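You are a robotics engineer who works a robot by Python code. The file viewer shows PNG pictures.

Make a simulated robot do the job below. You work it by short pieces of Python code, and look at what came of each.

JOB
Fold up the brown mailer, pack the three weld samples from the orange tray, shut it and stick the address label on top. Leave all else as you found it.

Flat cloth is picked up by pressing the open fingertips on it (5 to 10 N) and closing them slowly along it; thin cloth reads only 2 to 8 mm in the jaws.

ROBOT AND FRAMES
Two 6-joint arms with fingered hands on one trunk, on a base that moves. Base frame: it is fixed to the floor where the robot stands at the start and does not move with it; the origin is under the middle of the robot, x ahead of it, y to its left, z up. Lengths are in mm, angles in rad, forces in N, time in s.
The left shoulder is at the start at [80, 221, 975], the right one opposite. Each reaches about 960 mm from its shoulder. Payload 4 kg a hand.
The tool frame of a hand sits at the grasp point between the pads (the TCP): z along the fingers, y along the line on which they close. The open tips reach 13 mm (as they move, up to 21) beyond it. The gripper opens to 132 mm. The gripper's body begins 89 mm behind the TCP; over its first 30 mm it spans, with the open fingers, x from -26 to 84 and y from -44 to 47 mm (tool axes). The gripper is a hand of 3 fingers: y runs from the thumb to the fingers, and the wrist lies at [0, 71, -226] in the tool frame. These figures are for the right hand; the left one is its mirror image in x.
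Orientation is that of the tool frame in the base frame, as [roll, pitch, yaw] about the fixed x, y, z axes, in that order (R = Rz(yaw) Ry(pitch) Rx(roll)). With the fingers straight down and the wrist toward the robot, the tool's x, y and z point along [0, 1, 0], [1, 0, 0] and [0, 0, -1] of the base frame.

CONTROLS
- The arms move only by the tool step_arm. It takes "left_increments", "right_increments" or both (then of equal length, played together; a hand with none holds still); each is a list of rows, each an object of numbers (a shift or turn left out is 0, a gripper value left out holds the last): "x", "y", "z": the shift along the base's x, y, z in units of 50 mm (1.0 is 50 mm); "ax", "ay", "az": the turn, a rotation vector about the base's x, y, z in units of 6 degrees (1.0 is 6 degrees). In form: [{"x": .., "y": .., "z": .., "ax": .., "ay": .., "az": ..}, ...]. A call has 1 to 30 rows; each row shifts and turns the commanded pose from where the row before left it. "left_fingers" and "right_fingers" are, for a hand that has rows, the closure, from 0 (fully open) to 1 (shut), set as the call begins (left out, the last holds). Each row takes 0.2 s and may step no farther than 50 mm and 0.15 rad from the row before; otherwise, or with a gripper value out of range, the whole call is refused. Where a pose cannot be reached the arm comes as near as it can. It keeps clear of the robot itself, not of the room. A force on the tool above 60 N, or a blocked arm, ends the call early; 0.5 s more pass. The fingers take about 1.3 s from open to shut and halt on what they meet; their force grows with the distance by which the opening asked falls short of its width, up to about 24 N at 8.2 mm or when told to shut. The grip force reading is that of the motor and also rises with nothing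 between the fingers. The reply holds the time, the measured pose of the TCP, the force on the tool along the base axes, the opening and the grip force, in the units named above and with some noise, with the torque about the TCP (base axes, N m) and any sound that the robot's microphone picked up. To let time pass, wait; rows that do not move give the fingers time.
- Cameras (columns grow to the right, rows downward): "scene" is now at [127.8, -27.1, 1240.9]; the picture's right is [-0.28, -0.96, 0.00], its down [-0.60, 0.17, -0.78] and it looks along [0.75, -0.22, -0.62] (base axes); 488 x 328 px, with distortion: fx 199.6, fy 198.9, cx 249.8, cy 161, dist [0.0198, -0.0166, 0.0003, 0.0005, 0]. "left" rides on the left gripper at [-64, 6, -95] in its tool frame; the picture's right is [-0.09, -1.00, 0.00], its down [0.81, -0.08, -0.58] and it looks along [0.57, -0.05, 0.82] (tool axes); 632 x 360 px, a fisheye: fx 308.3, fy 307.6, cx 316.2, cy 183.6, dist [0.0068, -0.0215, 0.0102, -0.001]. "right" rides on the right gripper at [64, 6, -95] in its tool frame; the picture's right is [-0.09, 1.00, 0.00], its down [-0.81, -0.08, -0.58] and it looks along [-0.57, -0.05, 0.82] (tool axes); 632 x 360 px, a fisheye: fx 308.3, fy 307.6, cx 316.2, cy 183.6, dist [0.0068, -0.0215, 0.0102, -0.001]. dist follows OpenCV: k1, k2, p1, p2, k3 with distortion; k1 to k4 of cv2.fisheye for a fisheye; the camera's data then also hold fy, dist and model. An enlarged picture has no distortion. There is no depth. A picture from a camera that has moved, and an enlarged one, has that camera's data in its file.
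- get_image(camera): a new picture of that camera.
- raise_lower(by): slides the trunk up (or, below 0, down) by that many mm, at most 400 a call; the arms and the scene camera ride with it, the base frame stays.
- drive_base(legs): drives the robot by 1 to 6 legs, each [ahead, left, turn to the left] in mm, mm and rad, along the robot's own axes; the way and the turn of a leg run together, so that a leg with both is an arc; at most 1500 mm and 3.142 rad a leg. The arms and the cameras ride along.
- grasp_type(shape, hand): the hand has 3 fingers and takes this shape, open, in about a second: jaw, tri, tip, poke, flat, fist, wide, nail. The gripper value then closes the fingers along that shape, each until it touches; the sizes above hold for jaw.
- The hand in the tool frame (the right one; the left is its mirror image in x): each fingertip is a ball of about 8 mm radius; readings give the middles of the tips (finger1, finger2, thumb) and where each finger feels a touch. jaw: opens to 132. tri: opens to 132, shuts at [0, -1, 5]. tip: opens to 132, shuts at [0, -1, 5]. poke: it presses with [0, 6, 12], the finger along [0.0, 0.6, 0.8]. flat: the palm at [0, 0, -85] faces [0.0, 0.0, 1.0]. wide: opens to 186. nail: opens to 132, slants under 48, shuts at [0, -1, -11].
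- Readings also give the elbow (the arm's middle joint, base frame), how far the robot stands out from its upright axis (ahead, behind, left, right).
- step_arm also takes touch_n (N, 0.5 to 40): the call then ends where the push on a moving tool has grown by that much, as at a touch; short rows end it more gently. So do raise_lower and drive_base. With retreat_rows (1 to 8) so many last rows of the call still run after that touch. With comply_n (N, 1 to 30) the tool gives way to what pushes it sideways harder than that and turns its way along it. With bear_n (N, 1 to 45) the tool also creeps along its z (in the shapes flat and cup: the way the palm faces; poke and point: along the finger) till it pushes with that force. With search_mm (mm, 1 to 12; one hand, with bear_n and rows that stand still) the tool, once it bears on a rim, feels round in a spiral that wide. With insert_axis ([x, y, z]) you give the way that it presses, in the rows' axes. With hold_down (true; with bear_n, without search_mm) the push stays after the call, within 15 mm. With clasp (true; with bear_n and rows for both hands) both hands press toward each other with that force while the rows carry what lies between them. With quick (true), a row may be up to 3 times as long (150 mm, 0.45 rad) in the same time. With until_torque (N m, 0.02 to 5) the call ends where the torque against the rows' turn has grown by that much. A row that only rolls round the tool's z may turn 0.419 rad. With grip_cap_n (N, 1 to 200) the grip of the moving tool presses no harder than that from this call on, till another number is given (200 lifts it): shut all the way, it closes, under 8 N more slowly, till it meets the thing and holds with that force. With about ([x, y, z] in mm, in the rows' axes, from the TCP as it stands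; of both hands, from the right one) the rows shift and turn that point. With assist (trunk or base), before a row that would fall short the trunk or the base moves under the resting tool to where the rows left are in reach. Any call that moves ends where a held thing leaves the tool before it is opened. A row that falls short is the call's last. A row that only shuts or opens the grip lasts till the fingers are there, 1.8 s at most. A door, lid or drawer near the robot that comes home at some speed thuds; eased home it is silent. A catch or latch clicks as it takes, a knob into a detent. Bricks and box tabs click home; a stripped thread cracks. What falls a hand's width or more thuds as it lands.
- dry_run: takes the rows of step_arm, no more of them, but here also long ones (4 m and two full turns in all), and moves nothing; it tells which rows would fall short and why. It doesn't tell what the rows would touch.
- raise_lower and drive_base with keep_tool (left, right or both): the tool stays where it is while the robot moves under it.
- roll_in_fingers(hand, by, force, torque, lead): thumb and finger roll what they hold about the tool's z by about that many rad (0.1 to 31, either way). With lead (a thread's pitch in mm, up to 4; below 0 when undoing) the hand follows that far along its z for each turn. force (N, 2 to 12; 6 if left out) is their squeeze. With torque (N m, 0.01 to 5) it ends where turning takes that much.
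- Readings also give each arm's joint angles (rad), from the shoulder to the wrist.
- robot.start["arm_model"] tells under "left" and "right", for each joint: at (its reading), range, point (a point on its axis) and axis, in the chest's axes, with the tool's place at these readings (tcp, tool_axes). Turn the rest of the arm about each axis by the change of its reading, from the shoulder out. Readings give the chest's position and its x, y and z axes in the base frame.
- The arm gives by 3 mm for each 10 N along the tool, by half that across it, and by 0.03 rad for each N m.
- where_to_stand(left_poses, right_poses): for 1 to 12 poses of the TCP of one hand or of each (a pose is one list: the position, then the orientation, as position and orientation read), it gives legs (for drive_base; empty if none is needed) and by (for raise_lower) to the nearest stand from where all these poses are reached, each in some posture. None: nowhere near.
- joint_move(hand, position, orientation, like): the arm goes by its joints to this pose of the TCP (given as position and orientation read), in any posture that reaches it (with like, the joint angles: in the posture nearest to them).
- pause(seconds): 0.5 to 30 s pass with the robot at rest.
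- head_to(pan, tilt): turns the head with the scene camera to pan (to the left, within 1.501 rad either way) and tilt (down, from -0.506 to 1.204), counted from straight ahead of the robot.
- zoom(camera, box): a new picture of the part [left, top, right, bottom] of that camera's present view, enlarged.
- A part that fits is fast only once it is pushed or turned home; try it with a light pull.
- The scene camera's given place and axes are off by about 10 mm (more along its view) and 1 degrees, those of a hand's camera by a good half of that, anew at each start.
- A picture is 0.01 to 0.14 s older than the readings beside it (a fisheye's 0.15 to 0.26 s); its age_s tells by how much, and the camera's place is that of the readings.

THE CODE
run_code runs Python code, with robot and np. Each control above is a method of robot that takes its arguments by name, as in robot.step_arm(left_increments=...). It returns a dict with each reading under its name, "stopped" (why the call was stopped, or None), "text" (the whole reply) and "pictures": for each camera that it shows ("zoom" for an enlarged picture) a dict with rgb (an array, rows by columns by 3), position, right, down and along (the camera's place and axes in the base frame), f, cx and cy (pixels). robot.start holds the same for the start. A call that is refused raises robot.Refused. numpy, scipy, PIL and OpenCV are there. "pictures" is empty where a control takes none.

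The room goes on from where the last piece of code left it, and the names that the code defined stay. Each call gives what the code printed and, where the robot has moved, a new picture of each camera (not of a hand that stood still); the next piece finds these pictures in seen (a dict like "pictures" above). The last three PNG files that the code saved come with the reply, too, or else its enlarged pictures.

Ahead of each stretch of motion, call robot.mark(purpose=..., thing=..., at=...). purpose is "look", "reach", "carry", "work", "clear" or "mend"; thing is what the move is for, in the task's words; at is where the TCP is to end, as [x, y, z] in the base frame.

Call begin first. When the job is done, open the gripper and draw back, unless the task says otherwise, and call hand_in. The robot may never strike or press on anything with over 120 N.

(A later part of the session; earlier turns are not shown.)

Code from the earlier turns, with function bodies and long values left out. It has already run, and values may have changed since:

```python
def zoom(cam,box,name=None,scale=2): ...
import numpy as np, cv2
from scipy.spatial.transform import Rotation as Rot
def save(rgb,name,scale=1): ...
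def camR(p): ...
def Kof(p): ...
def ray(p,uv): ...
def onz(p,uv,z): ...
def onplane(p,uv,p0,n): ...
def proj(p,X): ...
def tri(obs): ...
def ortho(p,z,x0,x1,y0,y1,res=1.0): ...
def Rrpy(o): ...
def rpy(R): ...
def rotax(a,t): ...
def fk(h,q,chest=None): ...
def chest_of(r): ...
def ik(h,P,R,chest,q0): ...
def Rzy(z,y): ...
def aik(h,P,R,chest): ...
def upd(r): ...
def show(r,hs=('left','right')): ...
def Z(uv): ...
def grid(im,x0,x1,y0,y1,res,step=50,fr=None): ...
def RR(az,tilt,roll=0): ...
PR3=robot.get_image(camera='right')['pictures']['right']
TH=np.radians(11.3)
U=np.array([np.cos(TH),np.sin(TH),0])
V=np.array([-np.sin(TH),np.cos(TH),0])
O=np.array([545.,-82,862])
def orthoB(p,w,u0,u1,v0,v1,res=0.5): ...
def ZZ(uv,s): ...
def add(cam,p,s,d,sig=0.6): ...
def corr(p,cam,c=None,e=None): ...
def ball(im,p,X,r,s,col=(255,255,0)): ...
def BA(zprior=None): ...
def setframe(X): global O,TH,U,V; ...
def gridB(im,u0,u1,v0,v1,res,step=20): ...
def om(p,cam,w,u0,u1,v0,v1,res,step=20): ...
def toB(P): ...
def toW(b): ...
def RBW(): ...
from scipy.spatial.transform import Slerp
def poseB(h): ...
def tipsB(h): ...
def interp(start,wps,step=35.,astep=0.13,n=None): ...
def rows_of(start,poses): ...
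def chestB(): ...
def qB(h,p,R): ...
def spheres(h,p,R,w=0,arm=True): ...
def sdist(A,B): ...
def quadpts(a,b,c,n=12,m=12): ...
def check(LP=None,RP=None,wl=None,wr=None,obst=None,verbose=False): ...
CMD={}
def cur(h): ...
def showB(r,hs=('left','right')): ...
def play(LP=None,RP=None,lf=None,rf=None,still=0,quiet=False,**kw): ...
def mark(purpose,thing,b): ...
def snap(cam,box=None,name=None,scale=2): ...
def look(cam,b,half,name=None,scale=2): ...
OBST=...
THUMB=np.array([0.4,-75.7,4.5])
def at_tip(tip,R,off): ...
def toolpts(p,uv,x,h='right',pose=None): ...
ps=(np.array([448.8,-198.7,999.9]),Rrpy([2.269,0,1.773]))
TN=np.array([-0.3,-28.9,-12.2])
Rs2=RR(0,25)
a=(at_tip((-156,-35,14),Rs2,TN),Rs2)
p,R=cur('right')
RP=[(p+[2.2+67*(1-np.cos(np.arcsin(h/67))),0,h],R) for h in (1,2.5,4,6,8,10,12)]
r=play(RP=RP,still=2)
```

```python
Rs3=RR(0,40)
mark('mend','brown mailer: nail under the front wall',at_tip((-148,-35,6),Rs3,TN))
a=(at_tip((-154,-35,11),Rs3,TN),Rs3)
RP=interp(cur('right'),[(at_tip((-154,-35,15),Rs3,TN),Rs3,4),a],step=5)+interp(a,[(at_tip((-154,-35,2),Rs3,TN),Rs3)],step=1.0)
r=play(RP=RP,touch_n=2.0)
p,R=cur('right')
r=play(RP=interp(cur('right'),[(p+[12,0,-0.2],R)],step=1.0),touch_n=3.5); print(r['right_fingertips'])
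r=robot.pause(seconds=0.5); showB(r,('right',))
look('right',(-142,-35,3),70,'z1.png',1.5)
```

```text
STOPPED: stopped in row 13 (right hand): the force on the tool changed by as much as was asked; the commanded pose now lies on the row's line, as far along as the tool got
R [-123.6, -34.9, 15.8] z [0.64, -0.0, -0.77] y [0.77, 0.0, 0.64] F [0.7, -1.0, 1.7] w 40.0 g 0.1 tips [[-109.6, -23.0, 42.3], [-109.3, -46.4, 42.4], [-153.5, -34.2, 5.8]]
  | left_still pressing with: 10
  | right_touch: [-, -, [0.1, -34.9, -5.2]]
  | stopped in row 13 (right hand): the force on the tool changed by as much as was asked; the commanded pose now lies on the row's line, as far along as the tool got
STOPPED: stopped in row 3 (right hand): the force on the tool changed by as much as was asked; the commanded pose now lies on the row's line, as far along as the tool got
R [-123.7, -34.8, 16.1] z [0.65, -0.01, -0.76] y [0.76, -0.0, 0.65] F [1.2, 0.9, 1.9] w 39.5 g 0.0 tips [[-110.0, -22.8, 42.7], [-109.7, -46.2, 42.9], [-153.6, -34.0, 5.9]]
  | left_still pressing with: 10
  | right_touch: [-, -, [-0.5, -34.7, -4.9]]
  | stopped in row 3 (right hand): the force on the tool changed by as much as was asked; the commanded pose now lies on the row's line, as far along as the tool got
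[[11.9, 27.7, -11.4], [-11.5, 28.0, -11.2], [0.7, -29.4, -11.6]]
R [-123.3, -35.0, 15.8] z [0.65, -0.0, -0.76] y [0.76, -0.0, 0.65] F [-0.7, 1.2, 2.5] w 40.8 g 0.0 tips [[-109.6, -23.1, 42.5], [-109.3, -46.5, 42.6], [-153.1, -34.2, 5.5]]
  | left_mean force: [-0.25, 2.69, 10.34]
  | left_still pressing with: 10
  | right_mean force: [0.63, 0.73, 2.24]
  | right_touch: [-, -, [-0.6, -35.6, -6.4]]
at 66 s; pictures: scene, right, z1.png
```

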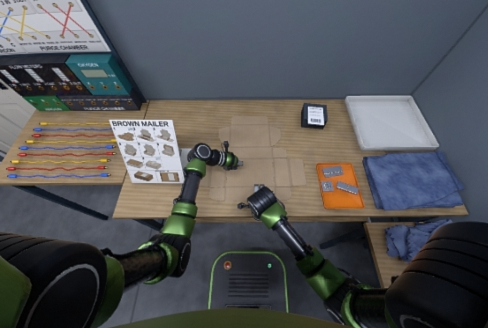

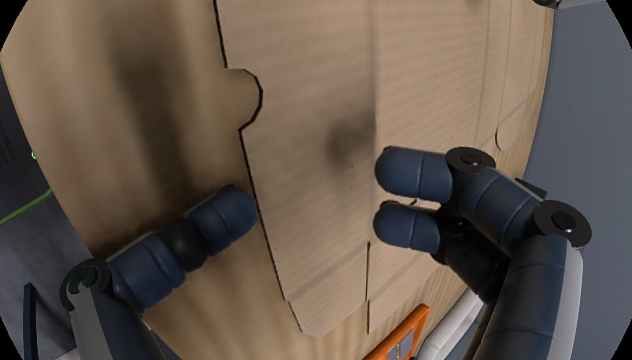

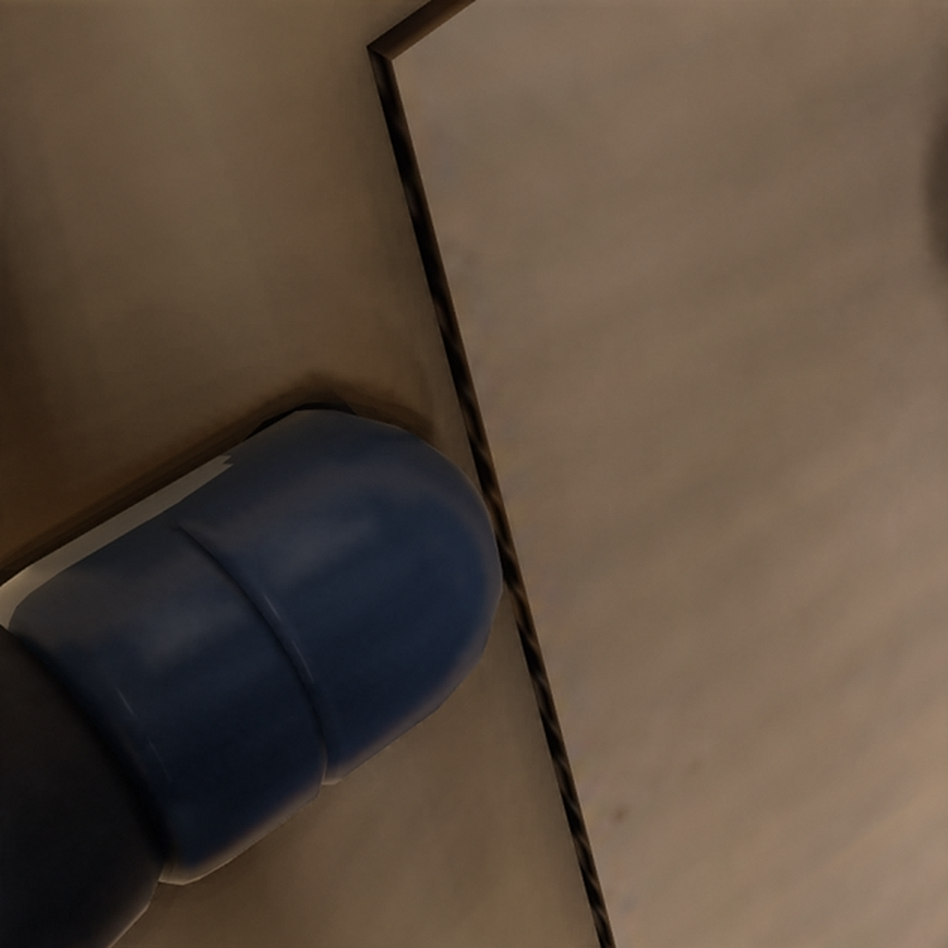

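```python
p,R=cur('right')
r=play(RP=interp(cur('right'),[(p+[1,0,0.4],R),(p+[7,0,0.4],R)],step=1.0),still=3); print(r['right_fingertips'])
look('right',(-142,-35,3),70,'z1.png',1.5)
```

```text
R [-117.0, -35.8, 16.6] z [0.65, -0.01, -0.76] y [0.76, -0.0, 0.65] F [-1.4, 0.3, 3.5] w 40.8 g 0.1 tips [[-103.1, -23.9, 43.2], [-102.9, -47.3, 43.3], [-147.0, -35.7, 6.9]]
  | left_mean force: [0.24, 2.77, 10.07]
  | left_still pressing with: 10
  | right_mean force: [-1.48, -0.41, 3.27]
  | right_touch: [-, -, [-0.1, -35.2, -4.6]]
[[11.9, 27.7, -11.4], [-11.5, 28.0, -11.2], [0.0, -29.2, -11.9]]
at 68 s; pictures: scene, right, z1.png
```

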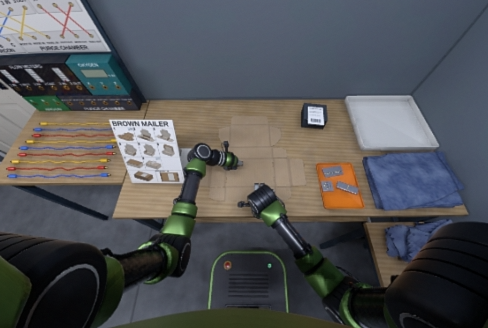

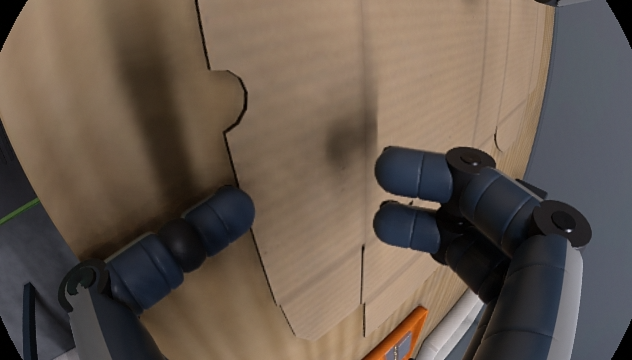

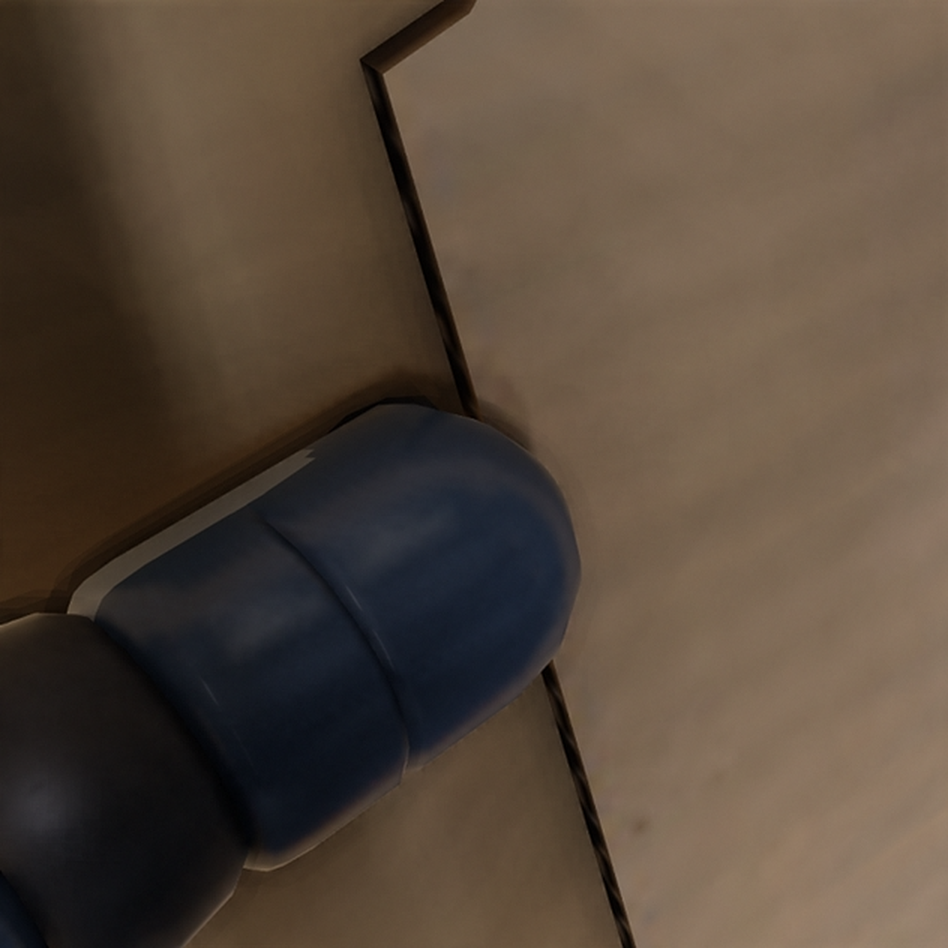

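```python
p,R=cur('right')
r=play(RP=interp(cur('right'),[(p+[4.5,0,0.3],R)],step=0.75),still=3); print(r['right_fingertips'])
look('right',(-142,-35,3),70,'z1.png',1.5)
```

```text
R [-115.6, -35.8, 15.7] z [0.64, -0.01, -0.77] y [0.77, 0.0, 0.64] F [-6.7, 0.2, 4.5] w 40.7 g 0.1 tips [[-101.6, -23.8, 42.2], [-101.3, -47.2, 42.4], [-145.6, -35.8, 6.1]]
  | left_mean force: [1.27, 2.91, 9.61]
  | left_still pressing with: 10
  | right_mean force: [-5.69, -1.29, 5.42]
  | right_touch: [-, -, [0.4, -32.0, -2.9]]
[[11.9, 27.7, -11.4], [-11.5, 28.0, -11.2], [0.0, -29.2, -11.9]]
at 71 s; pictures: scene, z1.png
```

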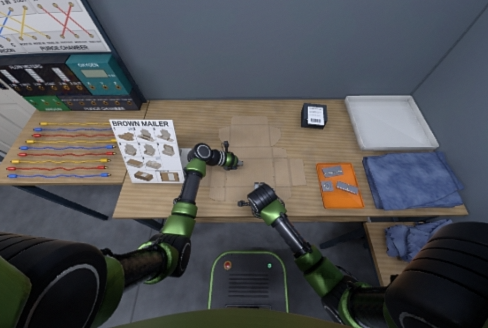

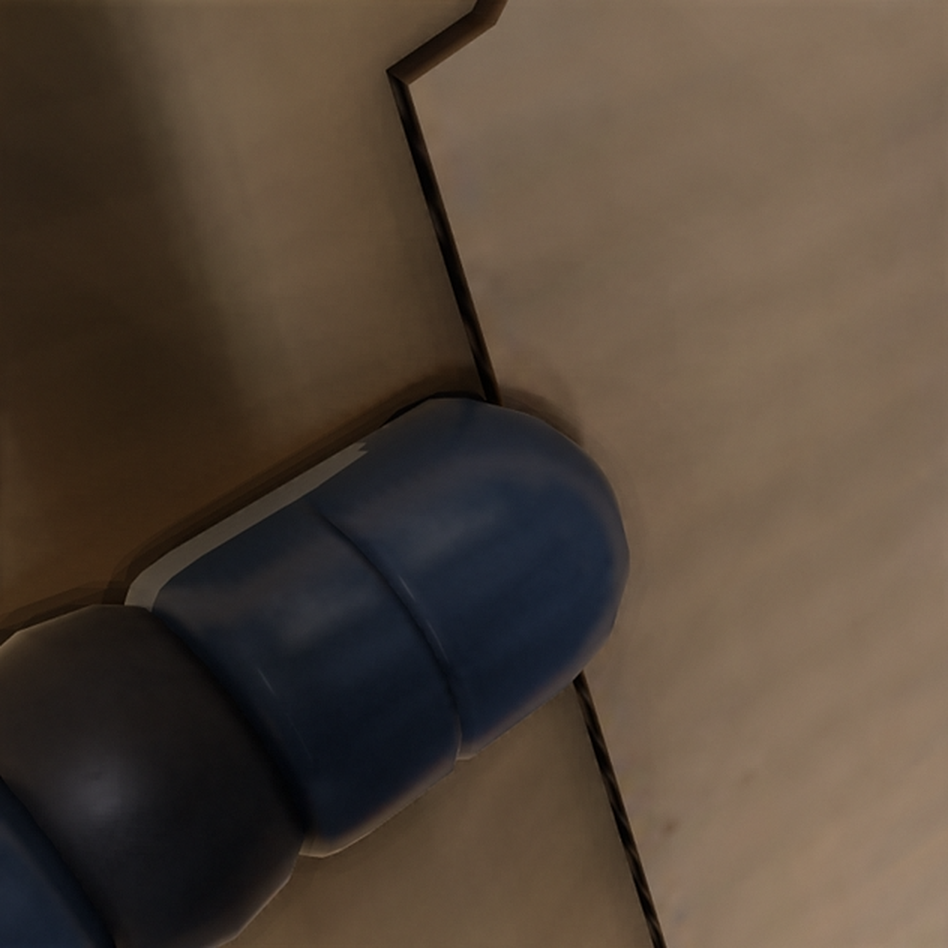

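```python
mark('work','brown mailer: lift the front wall',at_tip((-143,-35,14),Rs3,TN))
p,R=cur('right'); p0=p.copy()
r=play(RP=[(p+[0.1,0,h],R) for h in (0.7,1.4,2.1,2.8,3.5)],still=2); print(r['right_fingertips'])
look('right',(-142,-35,3),70,'z1.png',1.5)
```

```text
R [-114.8, -37.1, 17.4] z [0.65, -0.01, -0.76] y [0.76, 0.0, 0.65] F [-3.9, -1.3, -0.7] w 40.2 g 0.2 tips [[-101.0, -25.1, 43.9], [-100.7, -48.5, 44.1], [-144.7, -37.3, 6.7]]
  | left_mean force: [0.89, 1.96, 10.07]
  | left_still pressing with: 10
  | right_mean force: [-3.58, -1.63, -0.96]
  | right_touch: [-, -, [3.9, -30.3, -0.7]]
[[11.9, 27.7, -11.4], [-11.5, 28.0, -11.2], [-0.3, -29.8, -11.1]]
at 72 s; pictures: scene, z1.png
```

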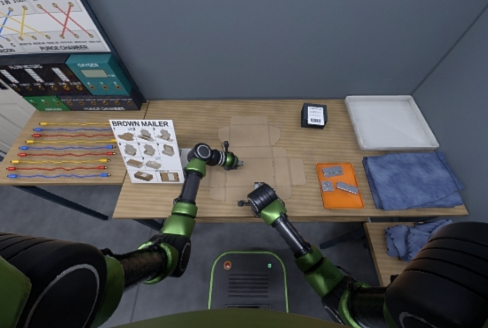

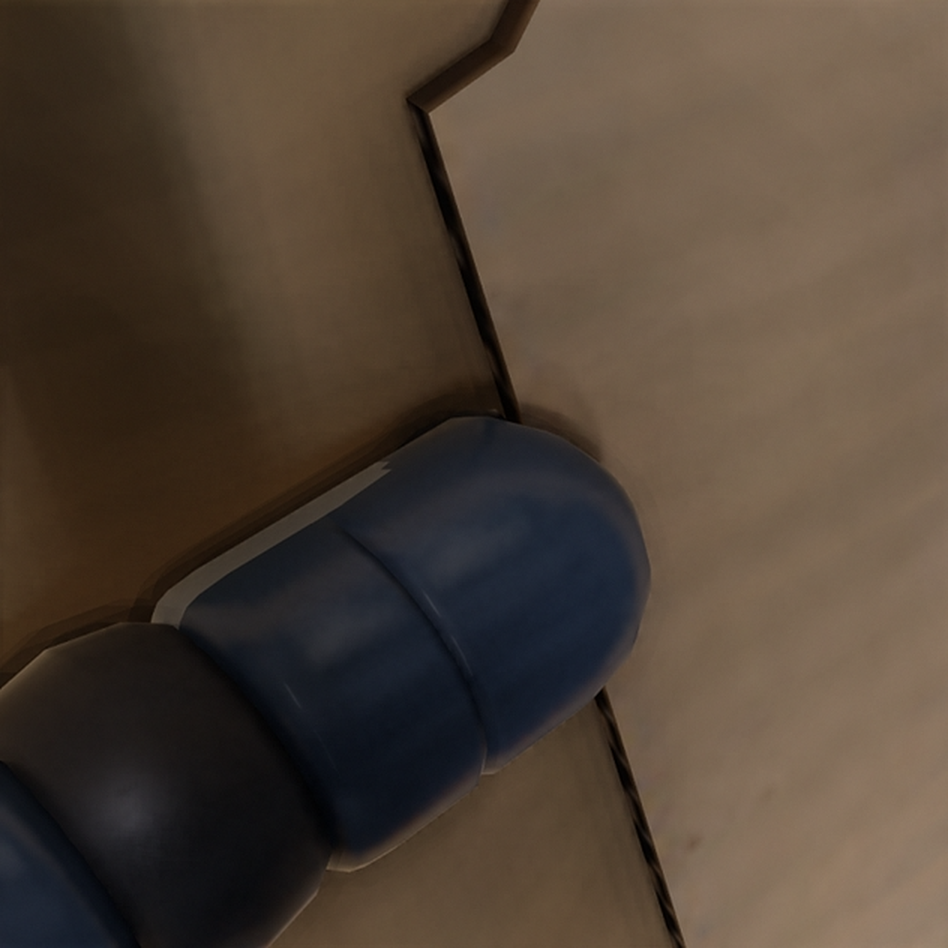

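```python
NAIL=np.array([0,-30,-0.8])
p,R=cur('right'); n0=p+R@NAIL; print(n0, 'measured',poseB('right')[0]+poseB('right')[1]@NAIL)
hinge=np.array([-75,-0.8]); rad=np.hypot(n0[0]-hinge[0],n0[2]-hinge[1]); ph0=np.degrees(np.arctan2(n0[2]-hinge[1],hinge[0]-n0[0])); print(rad,ph0)
def arcF(ph,rad,v): return np.array([hinge[0]-rad*np.cos(np.radians(ph)),v,hinge[1]+rad*np.sin(np.radians(ph))])
rad-=0.8
RP=[(at_tip(arcF(a,rad,n0[1]),R,NAIL),R) for a in np.arange(ph0+1,16,1.5)]
mark('work','brown mailer: lift the front wall',at_tip(arcF(30,rad,n0[1]),R,NAIL))
r=play(RP=RP,still=2)
if r['right_touch'] if 'right_touch' in r else False:
    RP=[(at_tip(arcF(a,rad,n0[1]),R,NAIL),R) for a in np.arange(18,31,2)]
    r=play(RP=RP,still=2)
```

```text
[-134.98296244  -34.97393149    1.13084906] measured [-138.24791636  -37.10582558   -1.32870788]
60.01403136650515 1.8437121138181856
R [-107.8, -34.6, 30.8] z [0.65, -0.0, -0.76] y [0.76, -0.0, 0.65] F [-1.1, 0.3, 0.0] w 40.2 g 0.1 tips [[-94.2, -22.7, 57.5], [-93.9, -46.1, 57.6], [-137.4, -34.7, 20.6]]
  | left_mean force: [0.09, 1.71, 10.51]
  | left_still pressing with: 10
  | right_mean force: [0.08, 0.22, -0.18]
at 75 s; pictures: scene, right
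```

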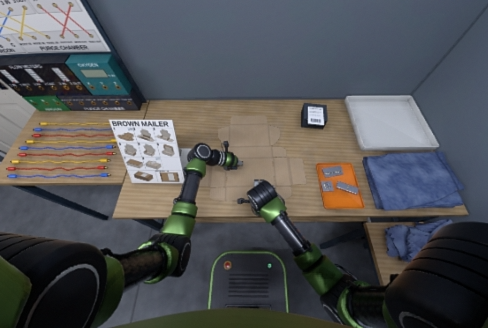

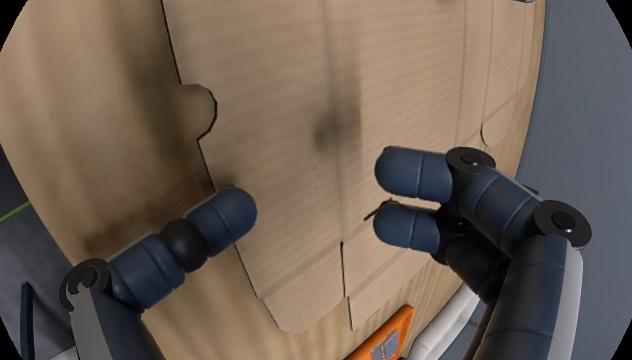

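```python
pl=snap('left')
print('L shut: tip',toolpts(pl,ZZ([(618,275)],2),-12,'left').round(1),'DIP',toolpts(pl,ZZ([(498,271)],2),-22,'left').round(1),'PIP',toolpts(pl,ZZ([(336,367)],2),-23,'left').round(1),'prox',toolpts(pl,ZZ([(280,600)],2),-12,'left').round(1))
print(' thumb DIP',toolpts(pl,ZZ([(693,393)],2),0,'left').round(1),'IP',toolpts(pl,ZZ([(880,458)],2),-11,'left').round(1),'prox',toolpts(pl,ZZ([(885,700)],2),0,'left').round(1))
c3=corr(PR3,'right')
print('R open: DIP',toolpts(c3,[(522,152)],22,pose=ps).round(1),'PIP',toolpts(c3,[(548,217)],23,pose=ps).round(1),'prox',toolpts(c3,[(528,345)],12,pose=ps).round(1),'thumb DIP',toolpts(c3,[(137,215)],0,pose=ps).round(1),'IP',toolpts(c3,[(105,268)],11,pose=ps).round(1),'prox',toolpts(c3,[(133,345)],0,pose=ps).round(1))
pr=snap('right')
print('R nail: thumb IP',toolpts(pr,[(85,278)],11).round(1))
zs=snap('scene',[175,105,325,215])
save(gridB(orthoB(zs,0,-220,370,-290,290,0.55),-220,370,-290,290,0.55),'o1.png')
```

```text
L shut: tip [[-12.    0.8   1.5]] DIP [[-22.   19.  -19.3]] PIP [[-23.   33.3 -46.6]] prox [[-12.   33.7 -71.1]]
 thumb DIP [[ -0.  -13.2 -16.8]] IP [[-11.  -35.4 -43. ]] prox [[ -0.  -31.9 -73.3]]
R open: DIP [[ 22.   67.9 -22.5]] PIP [[ 23.   56.5 -52.9]] prox [[ 12.   43.8 -76.2]] thumb DIP [[ -0.  -68.6 -13.4]] IP [[ 11.  -55.8 -50.5]] prox [[  0.  -44.6 -67.3]]
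R nail: thumb IP [[ 11.  -65.5 -55.9]]
at 75 s; pictures: o1.png
```

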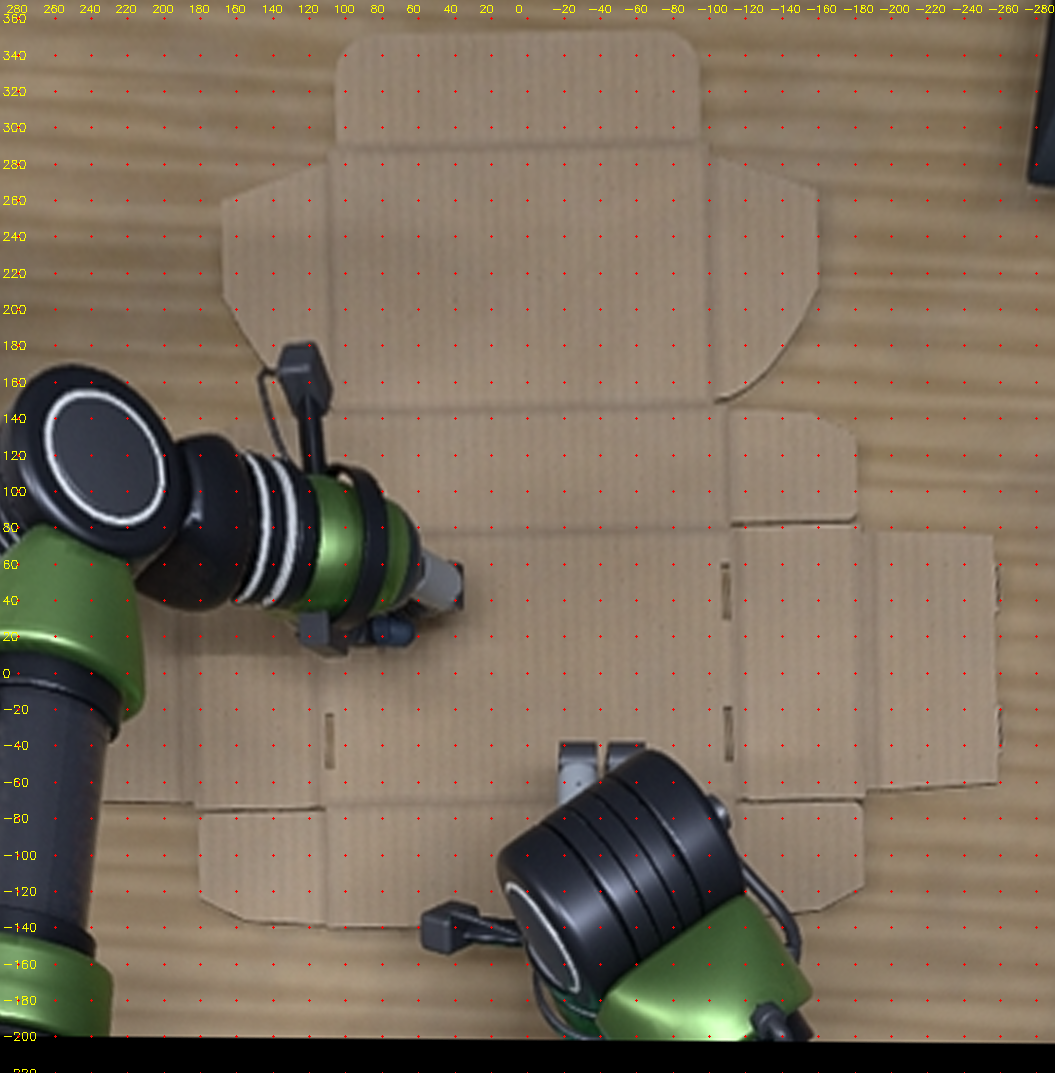

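```python
OBSTW=toW(OBST[:,:3]); EDGEW=toW(np.array([[-206,577,-2.],[-206,-924,-2.]]))
lib4=r'''
def spheres(h,p,R,w=0,arm=True):
    s=1 if h=='right' else -1; L=[]; f=w/132.
    Fs=np.array([[7,4],[24,-18],[36,-46],[28,-100]])*(1-f)+np.array([[74,5],[68,-22],[57,-53],[28,-100]])*f
    Ts=np.array([[-7,3],[-17,-17],[-38,-43],[-26,-100]])*(1-f)+np.array([[-75,4],[-68,-15],[-56,-50],[-26,-100]])*f
    if w<1: Fs[:3,0]-=[6,5,3]; Ts[:3,0]+=[6,4,3]; Ts[0,1]=1
    for x,C in ((12,Fs),(-12,Fs),(0,Ts)):
        for (a,b),(r0,r1) in zip(zip(C[:-1],C[1:]),((8,9.5),(9.5,11),(11,12))):
            for t in (0,.33,.67): L.append([x,*(a+(b-a)*t),r0+(r1-r0)*t])
    for y in (-18,0,18):
        for z in (-114,-130): L.append([0,y,z,29])
    L+=[[s*70,6,-102,19],[s*45,6,-120,13],[0,5,-150,36],[0,26,-172,42],[0,48,-199,44],[0,71,-226,64]]
    L=np.array(L,float); S_=np.c_[p+L[:,:3]@R.T,L[:,3]]
    if arm:
        q,mg=qB(h,p,R)
        if q is not None:
            pts=fk(h,q,chestB())[2]
            S_=np.r_[S_,[[*(pts[5]+(pts[4]-pts[5])*f),44] for f in (.3,.5,.75,1)],[[*pts[3],70]]]
    return S_
def hingeT(p,axis,deg):
    R=rotax(axis,np.radians(deg)); p=np.array([p[0],p[1],-0.8]); T=np.eye(4); T[:3,:3]=R; T[:3,3]=p-R@p; return T
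DEF=dict(F=0,B=0,lid=0,tuck=0,dL=0,dR=0,eFL=0,eFR=0,eBL=0,eBR=0,oL=0,oR=0,bL=0,bR=0,iL=0,iR=0)
def blank(T0=None,**kw):
    a=dict(DEF); a.update(kw); T0=np.eye(4) if T0 is None else T0; P={}; T={}
    def put(n,Tn,pts): T[n]=Tn; P[n]=(np.c_[np.array(pts,float),np.zeros(len(pts)),np.ones(len(pts))]@Tn.T)[:,:3]
    put('base',T0,[(-75,-115),(-75,115),(75,115),(75,-115)])
    put('F',T0@hingeT((-75,0),(0,1,0),a['F']),[(-75,-112),(-142,-112),(-142,112),(-75,112)])
    put('B',T0@hingeT((75,0),(0,-1,0),a['B']),[(75,-112),(143,-112),(143,112),(75,112)])
    put('lid',T['B']@hingeT((143,0),(0,-1,0),a['lid']),[(143,-104),(288,-104),(288,104),(143,104)])
    put('tuck',T['lid']@hingeT((288,0),(0,-1,0),a['tuck']),[(288,-100),(332,-100),(345,-93),(350,-80),(350,80),(345,93),(332,100),(288,100)])
    for n,s in (('L',1),('R',-1)):
        ax=(s,0,0)
        put('d'+n,T['lid']@hingeT((0,s*104),ax,a['d'+n]),[(145,s*104),(147,s*116),(156,s*130),(176,s*147),(205,s*163.5),(259,s*163.5),(280,s*104)])
        put('eF'+n,T['F']@hingeT((0,s*112),ax,a['eF'+n]),[(-77,s*112),(-77,s*179),(-80,s*182),(-124,s*182),(-137,s*157),(-139.5,s*112)])
        put('eB'+n,T['B']@hingeT((0,s*112),ax,a['eB'+n]),[(77,s*112),(77,s*179),(80,s*182),(124,s*182),(137,s*157),(139.5,s*112)])
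        put('o'+n,T0@hingeT((0,s*115),ax,a['o'+n]),[(-75,s*115),(-75,s*183),(75,s*183),(75,s*115)])
        put('b'+n,T['o'+n]@hingeT((0,s*183),ax,a['b'+n]),[(-71,s*183),(-71,s*190),(71,s*190),(71,s*183)])
        put('i'+n,T['b'+n]@hingeT((0,s*190),ax,a['i'+n]),[(-71,s*190),(-67.5,s*257),(67.5,s*257),(71,s*190)])
    return P
def polydist(S_,poly):
    """distance from spheres to a convex planar polygon"""
    C=S_[:,:3]; n=np.cross(poly[1]-poly[0],poly[-1]-poly[0]); n/=np.linalg.norm(n); d=(C-poly[0])@n
    ins=np.ones(len(C),bool); de=np.full(len(C),1e9)
    for a,b in zip(poly,np.roll(poly,-1,0)):
        e=b-a; t=np.clip((C-a)@e/(e@e),0,1); de=np.minimum(de,np.linalg.norm(C-a-np.outer(t,e),axis=1)); ins&=(np.cross(e,C-a)@n)>=0
    return np.where(ins,np.abs(d),de)-S_[:,3]
def clear(h,pose,w,P,names=None,skip=()):
    S_=spheres(h,*pose,w); keep=[i for i in range(len(S_)) if i not in skip]
    return {n:round(float(polydist(S_[keep],P[n]).min()),1) for n in (names or P)}
def overlay(p,P,name,s=2.5,names=None,hands=False):
    im=cv2.resize(np.asarray(p['rgb']).astype(np.uint8),None,fx=s,fy=s,interpolation=cv2.INTER_CUBIC)
    for n,poly in P.items():
        if names and n not in names: continue
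        pts=np.concatenate([np.linspace(a,b,8) for a,b in zip(poly,np.roll(poly,-1,0))]); W=toW(pts)
        ok=((W-p['position'])@p['along'])>5
        if ok.sum()<2: continue
        uv=np.clip((proj(p,W[ok])+0.5)*s-0.5,-1e4,1e4); cv2.polylines(im,[np.round(uv*8).astype(np.int32)],False,(0,255,0),1,cv2.LINE_AA,3)
    save(im,name)
def shiftframe(du,dv,dth):
    global O,U,V,TH,OBST
    cm={h:(toW(CMD[h][0]),RBW()@CMD[h][1]) for h in CMD}
    O=O+du*U+dv*V; TH+=np.radians(dth); U=np.array([np.cos(TH),np.sin(TH),0]); V=np.array([-np.sin(TH),np.cos(TH),0])
    for h in cm: CMD[h]=(toB(cm[h][0]),RBW().T@cm[h][1])
    OBST=np.c_[toB(OBSTW),np.zeros(len(OBSTW))]
'''
open('/workdir/lib4.py','w').write(lib4); exec(lib4)
def fitframe(p,pix,ref,w=0):
    """pix: pixel list, ref: blank coords; returns du,dv,dth"""
    Q=toB(onz(p,pix,O[2]+w))[:,:2]; ref=np.array(ref,float); a=ref-ref.mean(0); b=Q-Q.mean(0)
    th=np.arctan2((a[:,0]*b[:,1]-a[:,1]*b[:,0]).sum(),(a*b).sum()); R2=np.array([[np.cos(th),-np.sin(th)],[np.sin(th),np.cos(th)]])
    t=Q.mean(0)-R2@ref.mean(0); print('resid',(Q-(ref@R2.T+t)).round(1).tolist()); return t[0],t[1],np.degrees(th)
overlay(zs,blank(T0=np.r_[np.c_[rotax([0,0,1],np.radians(0.9)),[3,0,0]],[[0,0,0,1]]]),'o1.png')
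# search left pose (robot 500 from blank centre)
ch_save=chestB
chestB=lambda: (np.array([-500,12,622.]),np.eye(3))
out=[]
for az in range(-50,11,10):
  for tilt in range(30,71,5):
    for roll in range(-100,41,20):
        R=RR(az,tilt,roll); S_=spheres('left',np.zeros(3),R,0,False); low=S_[:,2]-S_[:,3]; i=low.argmin()
        if i not in (0,9,18): continue
        oth=np.delete(low,[0,1,2,9,10,11,18,19,20]).min()-low[i]
        p=np.array([15,15,8.])-S_[i,:3]; mg=min(qB('left',p,R)[1],qB('left',p+[-80,0,0],R)[1])
        if mg<0.2 or oth<3: continue
        am=0
        for a in range(90,150,3):
            if min(clear('left',(p,R),0,blank(B=a),['B','lid','tuck','dL','dR']).values())<5: break
            am=a
        out.append((am,az,tilt,roll,round(mg,2),round(oth,1),i))
chestB=ch_save
out.sort(reverse=True); print(*out[:25],sep='\n')
```

```text
(132, -10, 70, -60, np.float64(0.77), np.float64(5.9), np.int64(0))
(132, -20, 70, -60, np.float64(0.76), np.float64(5.9), np.int64(0))
(132, -30, 70, -60, np.float64(0.79), np.float64(5.9), np.int64(0))
(129, 10, 70, -60, np.float64(0.76), np.float64(5.9), np.int64(0))
(129, 10, 70, -100, np.float64(0.79), np.float64(3.1), np.int64(0))
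(129, 0, 70, -60, np.float64(0.8), np.float64(5.9), np.int64(0))
(129, 0, 70, -80, np.float64(0.56), np.float64(9.0), np.int64(0))
(129, 0, 70, -100, np.float64(0.63), np.float64(3.1), np.int64(0))
(129, -10, 70, -80, np.float64(0.76), np.float64(9.0), np.int64(0))
(129, -10, 65, -60, np.float64(0.78), np.float64(10.0), np.int64(0))
(129, -20, 70, -80, np.float64(0.77), np.float64(9.0), np.int64(0))
(129, -20, 65, -60, np.float64(0.78), np.float64(10.0), np.int64(0))
(129, -30, 65, -60, np.float64(0.8), np.float64(10.0), np.int64(0))
(126, 10, 65, -100, np.float64(0.62), np.float64(5.0), np.int64(0))
(126, 10, 60, 40, np.float64(0.32), np.float64(3.3), np.int64(9))
(126, 10, 60, -40, np.float64(0.86), np.float64(3.3), np.int64(0))
(126, 0, 65, -60, np.float64(0.81), np.float64(10.0), np.int64(0))
(126, 0, 65, -100, np.float64(0.7), np.float64(5.0), np.int64(0))
(126, 0, 60, 40, np.float64(0.43), np.float64(3.3), np.int64(9))
(126, 0, 60, -40, np.float64(0.82), np.float64(3.3), np.int64(0))
(126, -10, 70, -100, np.float64(0.52), np.float64(3.1), np.int64(0))
(126, -10, 60, 40, np.float64(0.57), np.float64(3.3), np.int64(9))
(126, -10, 60, -40, np.float64(0.79), np.float64(3.3), np.int64(0))
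(126, -20, 70, -100, np.float64(0.77), np.float64(3.1), np.int64(0))
(126, -20, 60, 40, np.float64(0.72), np.float64(3.3), np.int64(9))
at 75 s; pictures: o1.png
```

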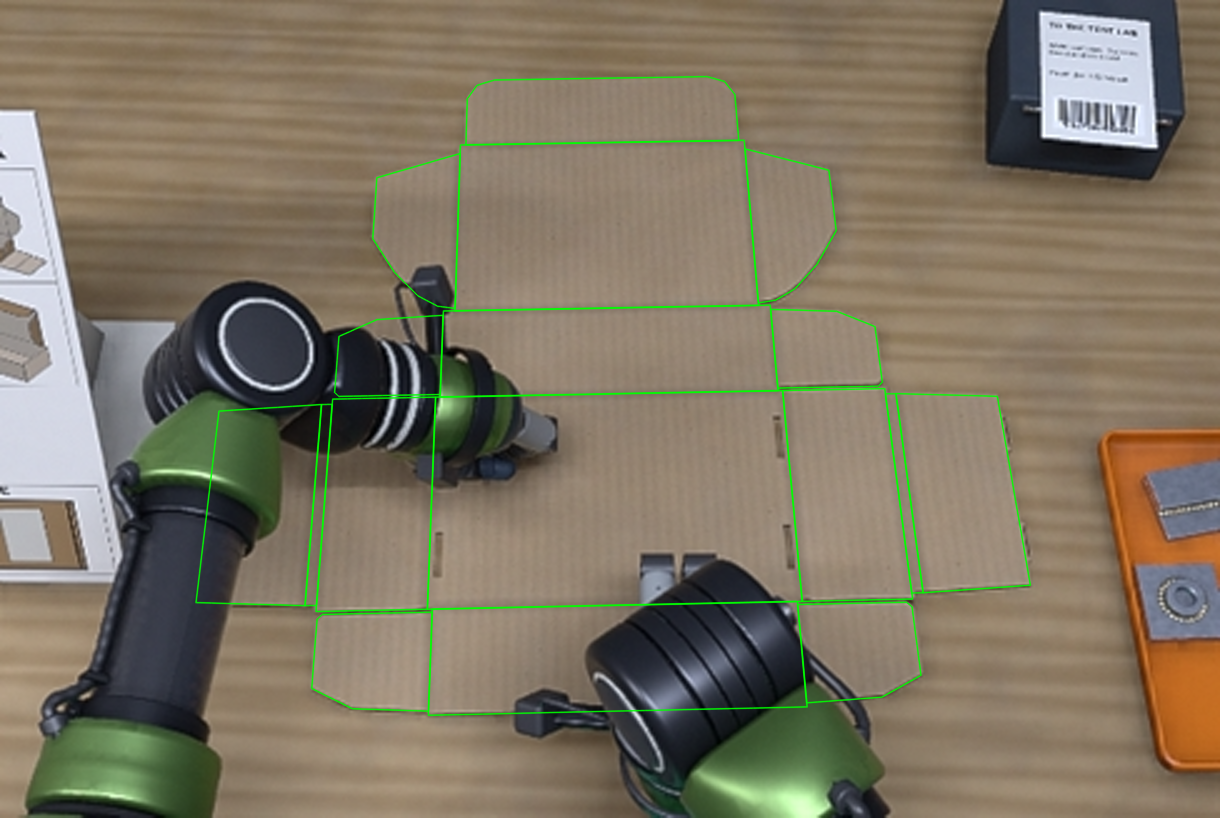

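```python
shiftframe(3,0,0.9)
RL1=RR(-20,65,-60); LT=np.array([11.5,0.8,3.0])
RRd=RR(58,82)
def sl(Ra,Rb,f): return Slerp([0,1],Rot.from_matrix([Ra,Rb]))(f).as_matrix()
p,R=cur('left'); pr_,Rr_=cur('right')
LP=interp((p,R),[(p+[0,0,10],R,2),((5,55,45),sl(R,RL1,0.25),4),(at_tip((-55,8,40),RL1,LT),RL1,8),(at_tip((-64,0,20),RL1,LT),RL1,3)])
RP=interp((pr_,Rr_),[((-95,-65,90),sl(Rr_,RRd,0.15),3),((0,-170,140),sl(Rr_,RRd,0.6),6),(at_tip((140,-200,55),RRd,THUMB),RRd,8)])
res=check(LP,RP,wl=0,wr=132,verbose=True)
print(robot.dry_run(left_increments=rows_of(cur('left'),LP),right_increments=rows_of(cur('right'),RP))['text'])
# later arc, robot 491 from the blank centre
chestB=lambda: (np.array([-491,20,622.]),np.eye(3))
def lidpt(a,r,off,v): a=np.radians(a); return np.array([75+r*np.cos(a)+off*np.sin(a),v,-0.8+r*np.sin(a)-off*np.cos(a)])
for a in (8,20,40,60,80,100,120,130):
    az=58+min(1,a/80)*37; R=RR(az,82); pose=(at_tip(lidpt(a,138,10,-132),R,THUMB),R)
    print(a,round(qB('right',*pose)[1],2),clear('right',pose,132,blank(B=a),['lid','tuck','dR','eBR','iR'],skip=(18,19,20,21,22)),round(sdist(spheres('right',*pose,132),spheres('left',at_tip((15,15,8),RL1,LT),RL1,0))))
chestB=ch_save
```

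```text
[[ 70  32  84  70 255   2  -9]
 [ 69  32  89  71 244   7   8]
 [ 70  32  88  85 234  12  25]
 [ 71  36  96  99 214  17  31]
 [ 72  40 110 113 196  22  37]
 [ 74  42 127 126 178  27  43]
 [ 78  43 135 142 161  27  49]
 [ 82  43 150 157 146  28  56]
 [ 80  42 169 171 132  28  62]
 [ 78  44 171 184 126  28  60]
 [ 78  46 168 195 120  29  58]
 [ 78  48 171 205 115  30  56]
 [ 78  51 181 214 109  30  54]
 [ 79  53 197 221 105  31  52]
 [ 81  56 213 223 101  25  51]
 [ 83  59 230 224  96  18  49]
 [ 84  62 242 225  96  11  48]]
min: jointL 68 jointR 31 | hands 84 | obstL 70 obstR 96 | lowL 1 lowR -9 at [1, 2, 0, 0, 15, 0, 0] of 17
every row is in reach
left fingertips at the last pose, as now bent (base frame): [[492.0, -112.0, 887.0], [482.0, -101.0, 867.0], [486.0, -107.0, 877.0]]
right fingertips at the last pose, as now bent (base frame): [[719.0, -246.0, 1010.0], [741.0, -254.0, 1010.0], [727.0, -259.0, 954.0]]
8 0.71 {'lid': 54.6, 'tuck': 103.4, 'dR': 4.6, 'eBR': 51.7, 'iR': 91.2} 190
20 0.71 {'lid': 56.5, 'tuck': 97.8, 'dR': 5.3, 'eBR': 61.2, 'iR': 116.6} 210
40 0.5 {'lid': 57.8, 'tuck': 84.8, 'dR': 3.4, 'eBR': 74.5, 'iR': 138.4} 205
60 0.31 {'lid': 57.8, 'tuck': 46.3, 'dR': -1.5, 'eBR': 84.1, 'iR': 147.2} 192
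80 0.13 {'lid': 58.5, 'tuck': 15.4, 'dR': 3.4, 'eBR': 89.2, 'iR': 150.9} 177
100 0.05 {'lid': 60.1, 'tuck': 26.1, 'dR': 9.8, 'eBR': 89.0, 'iR': 148.9} 154
120 0.02 {'lid': 62.1, 'tuck': 67.4, 'dR': 15.9, 'eBR': 86.7, 'iR': 135.9} 127
130 0.03 {'lid': 63.0, 'tuck': 87.9, 'dR': 18.5, 'eBR': 84.9, 'iR': 123.6} 118
at 75 s; pictures: scene
```

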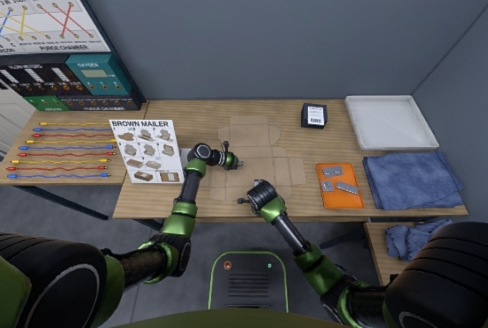

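```python
RP=interp((pr_,Rr_),[((-105,-45,75),sl(Rr_,RRd,0.05),2),((-90,-75,105),sl(Rr_,RRd,0.2),2),((0,-170,145),sl(Rr_,RRd,0.6),5),(at_tip((140,-200,60),RRd,THUMB),RRd,8)])
check(LP,RP,wl=0,wr=132)
mark('reach','brown mailer: base front, to slide it to the bench edge',LP[-1][0])
r=play(LP,RP,rf=0.0)
p,R=cur('left')
r=play(LP=interp((p,R),[(p+[0,0,-18],R)],step=2),touch_n=3)
p,R=cur('left')
r=play(LP=[(p+[0,0,-1.5],R)],still=3)
```

```text
min: jointL 68 jointR 25 | hands 81 | obstL 70 obstR 100 | lowL 1 lowR -6 at [1, 1, 0, 0, 16, 0, 0] of 17
L [-67.8, -7.3, 24.7] z [0.85, -0.31, -0.42] y [0.49, 0.74, 0.45] F [-1.0, 0.2, 0.5] w 0.0 g 23.8 tips [[-62.6, -15.1, 32.7], [-67.6, -2.0, 14.1], [-67.5, -9.0, 24.1]]
R [142.3, -196.7, 133.0] z [0.53, 0.84, -0.14] y [0.07, 0.12, 0.99] F [0.0, 0.1, 0.4] w 130.6 g 0.1 tips [[140.4, -177.2, 205.5], [160.6, -189.8, 205.9], [138.8, -202.9, 57.6]]
STOPPED: stopped in row 6 (left hand): the force on the tool changed by as much as was asked; the commanded pose now lies on the row's line, as far along as the tool got
L [-66.7, -9.2, 18.1] z [0.85, -0.31, -0.42] y [0.49, 0.74, 0.45] F [0.0, 0.6, 0.3] w 0.0 g 24.2 tips [[-61.4, -17.0, 26.1], [-65.8, -2.9, 7.7], [-66.4, -10.9, 17.5]]
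  | stopped in row 6 (left hand): the force on the tool changed by as much as was asked; the commanded pose now lies on the row's line, as far along as the tool got
L [-67.0, -9.0, 17.9] z [0.85, -0.31, -0.42] y [0.49, 0.74, 0.45] F [-0.4, -0.9, 4.3] w 0.0 g 23.8 tips [[-61.8, -16.8, 25.9], [-66.1, -2.7, 7.5], [-66.8, -10.7, 17.3]]
  | left_mean force: [0.03, -0.82, 3.3]
  | right_mean force: [0.17, -0.3, -0.01]
at 81 s; pictures: scene, right, left
```

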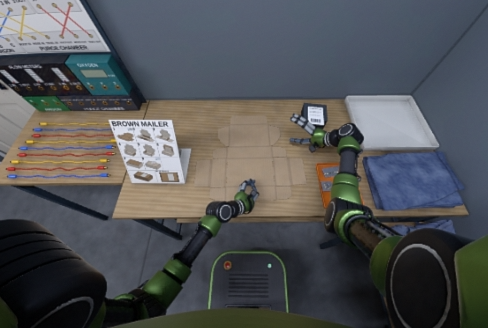

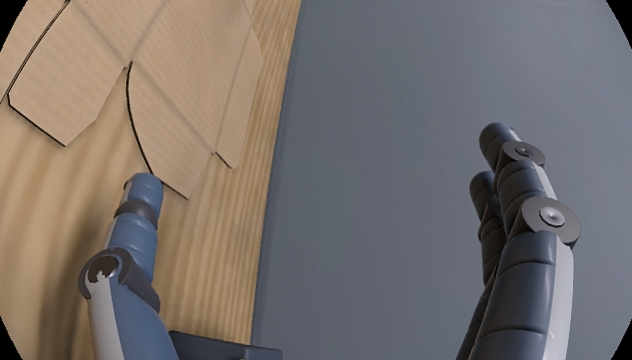

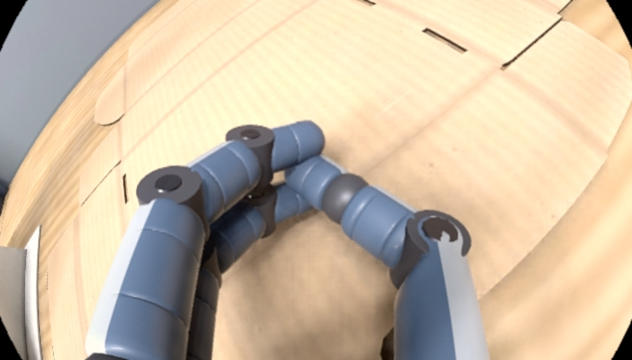

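```python
mark('carry','brown mailer: slide to the bench edge',cur('left')[0]+[-135,0,0])
p,R=cur('left')
r=play(LP=[(p+[0,0,-0.8],R)],quiet=True)
r=robot.drive_base(legs=[[-135,0,0]]); CMD.clear(); showB(r); print(r['robot x, y, heading'])
zs=look('scene',(-60,0,0),85); overlay(zs,blank(T0=np.r_[np.c_[np.eye(3),[-135,4,0]],[[0,0,0,1]]]),'o1.png')
```

```text
L [-200.4, -4.2, 16.3] z [0.85, -0.31, -0.42] y [0.49, 0.74, 0.45] F [0.2, -0.3, 0.0] w 0.0 g 24.1 tips [[-195.2, -12.0, 24.3], [-199.9, 0.5, 5.3], [-200.4, -4.2, 15.9]]
R [9.8, -193.0, 132.1] z [0.53, 0.84, -0.14] y [0.07, 0.12, 0.99] F [0.5, 0.1, 0.4] w 130.6 g 0.1 tips [[8.0, -173.5, 204.6], [28.2, -186.2, 205.0], [6.2, -199.1, 56.7]]
[-98.5, -204.4, 0.19]
at 84 s; pictures: scene, right, left, o1.png
```

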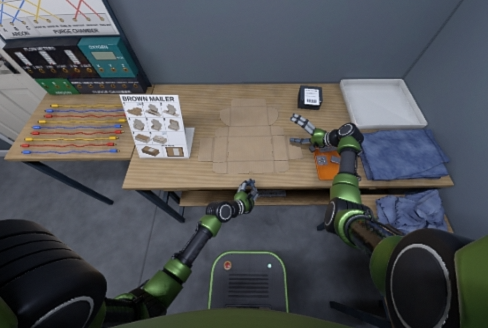

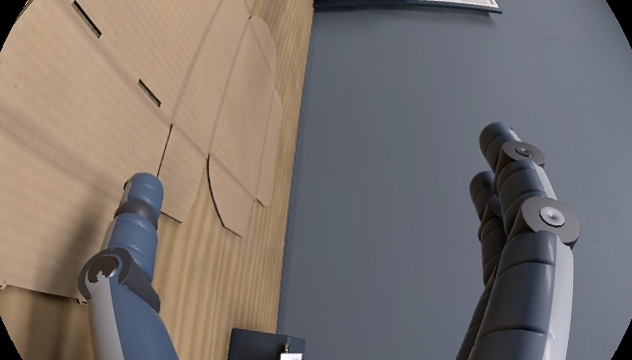

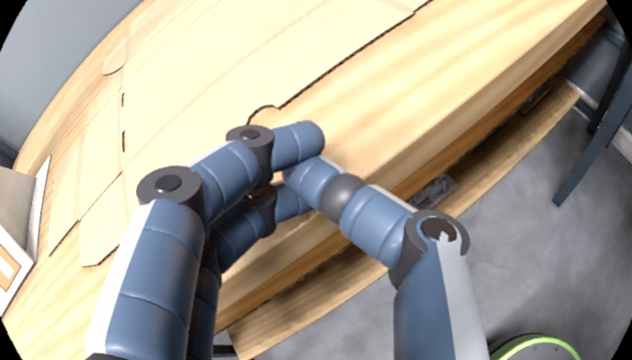

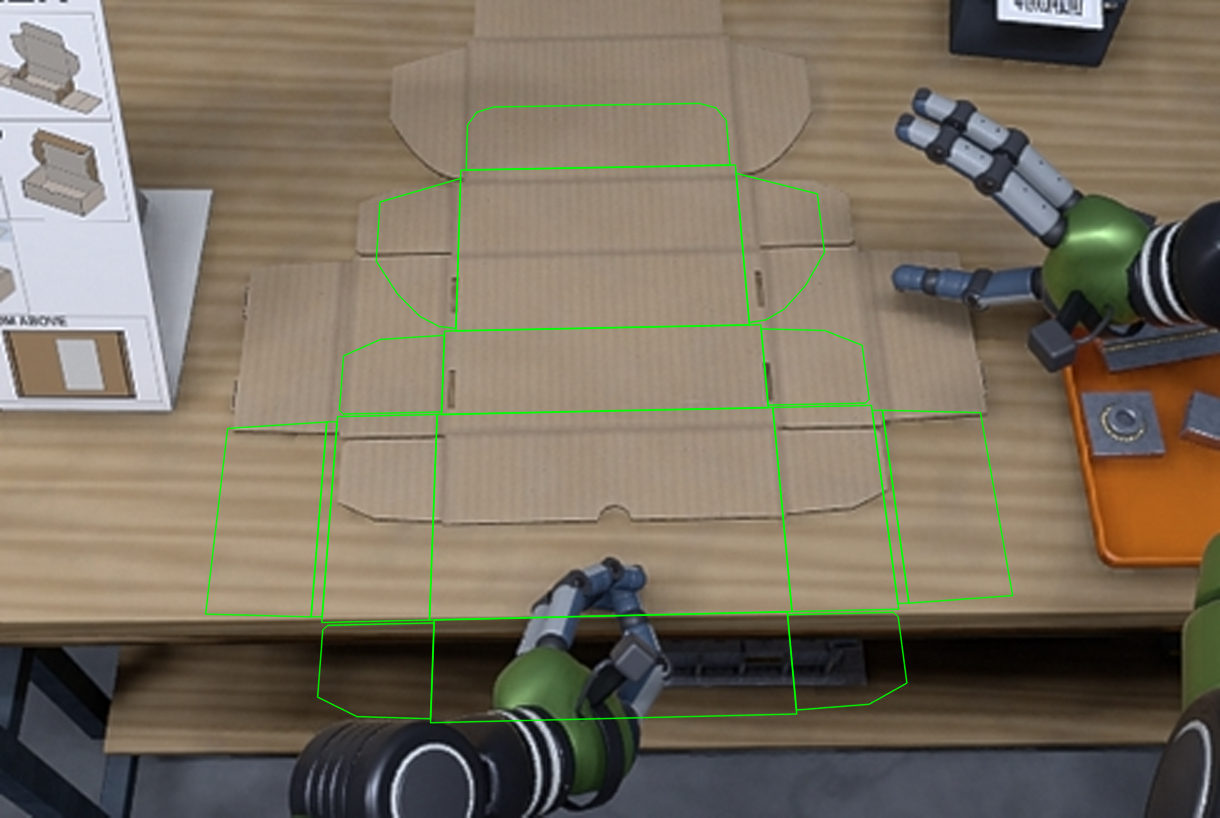

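```python
RLv=Rzy([0,0,-1],[0,1,0]); RLv=rotax([1,0,0],np.radians(0.45))@RLv
p,R=cur('left')
LP=interp((p,R),[(p+[5,0,45],sl(R,RLv,0.05),2),((-150,0,85),sl(R,RLv,0.35),3),((-75,0,55),RLv,7),((-63,0,22),RLv,3)])
check(LP,None,wl=132,verbose=True)
check([((-240,0,8),RLv)],None,wl=132)
mark('mend','brown mailer: pads on the base, to slide it',(-63,0,13))
r=play(LP[:2],quiet=True); r=play(LP[2:],lf=0.0)
p,R=cur('left')
r=play(LP=interp((p,R),[(p+[0,0,-16],R)],step=2),touch_n=3)
p,R=cur('left')
r=play(LP=[(p+[0,0,-2],R)],still=3)
```

```text
[[ 82  62 237 245  89  -4  50]
 [ 73  62 224 244  89  20  50]
 [ 71  62 212 242  89  29  50]
 [ 70  62 201 240  89  38  50]
 [ 70  62 191 240  89  47  50]
 [ 71  62 182 241  89  56  50]
 [ 75  62 176 238  89  56  50]
 [ 74  62 172 234  89  55  50]
 [ 69  62 167 231  89  53  50]
 [ 66  62 162 228  89  52  50]
 [ 63  62 155 226  89  50  50]
 [ 61  62 149 222  89  48  50]
 [ 59  62 140 220  89  45  50]
 [ 59  62 132 212  89  42  50]
 [ 62  62 131 208  89  31  50]
 [ 65  62 130 203  89  20  50]
 [ 68  62 131 198  89   9  50]]
min: jointL 58 jointR 61 | hands 130 | obstL 198 obstR 89 | lowL -3 lowR 50 at [13, 0, 15, 16, 0, 0, 0] of 17
min: jointL 67 jointR 61 | hands 212 | obstL 233 obstR 89 | lowL -4 lowR 50 at [0, 0, 0, 0, 0, 0, 0] of 1
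L [-62.8, -0.0, 22.6] z [0.0, 0.01, -1.0] y [0.0, 1.0, 0.01] F [0.3, -0.1, -0.7] w 131.7 g 0.0 tips [[-50.5, 73.5, 16.6], [-75.3, 74.5, 17.9], [-63.0, -74.8, 18.9]]
STOPPED: stopped in row 8 (left hand): the force on the tool changed by as much as was asked; the commanded pose now lies on the row's line, as far along as the tool got
L [-64.1, -0.4, 12.4] z [0.0, 0.01, -1.0] y [0.0, 1.0, 0.01] F [-0.7, -0.2, 1.3] w 131.9 g 0.0 tips [[-51.9, 73.4, 7.9], [-76.6, 74.2, 7.7], [-63.8, -76.0, 8.2]]
  | left_touch: [[-10.1, 74.2, 13.4], -, [-0.3, -76.4, 11.7]]
  | stopped in row 8 (left hand): the force on the tool changed by as much as was asked; the commanded pose now lies on the row's line, as far along as the tool got
L [-64.4, 0.1, 12.1] z [0.01, 0.01, -1.0] y [0.0, 1.0, 0.01] F [0.3, -0.5, 4.9] w 131.9 g 0.1 tips [[-52.2, 73.9, 7.7], [-76.9, 74.7, 7.4], [-64.7, -74.2, 7.3]]
  | left_mean force: [0.57, -0.07, 4.55]
  | left_touch: [[-11.2, 73.7, 11.7], [11.8, 74.2, 11.9], [0.6, -76.1, 10.5]]
  | right_mean force: [0.35, -0.03, -0.25]
at 91 s; pictures: scene, left
```

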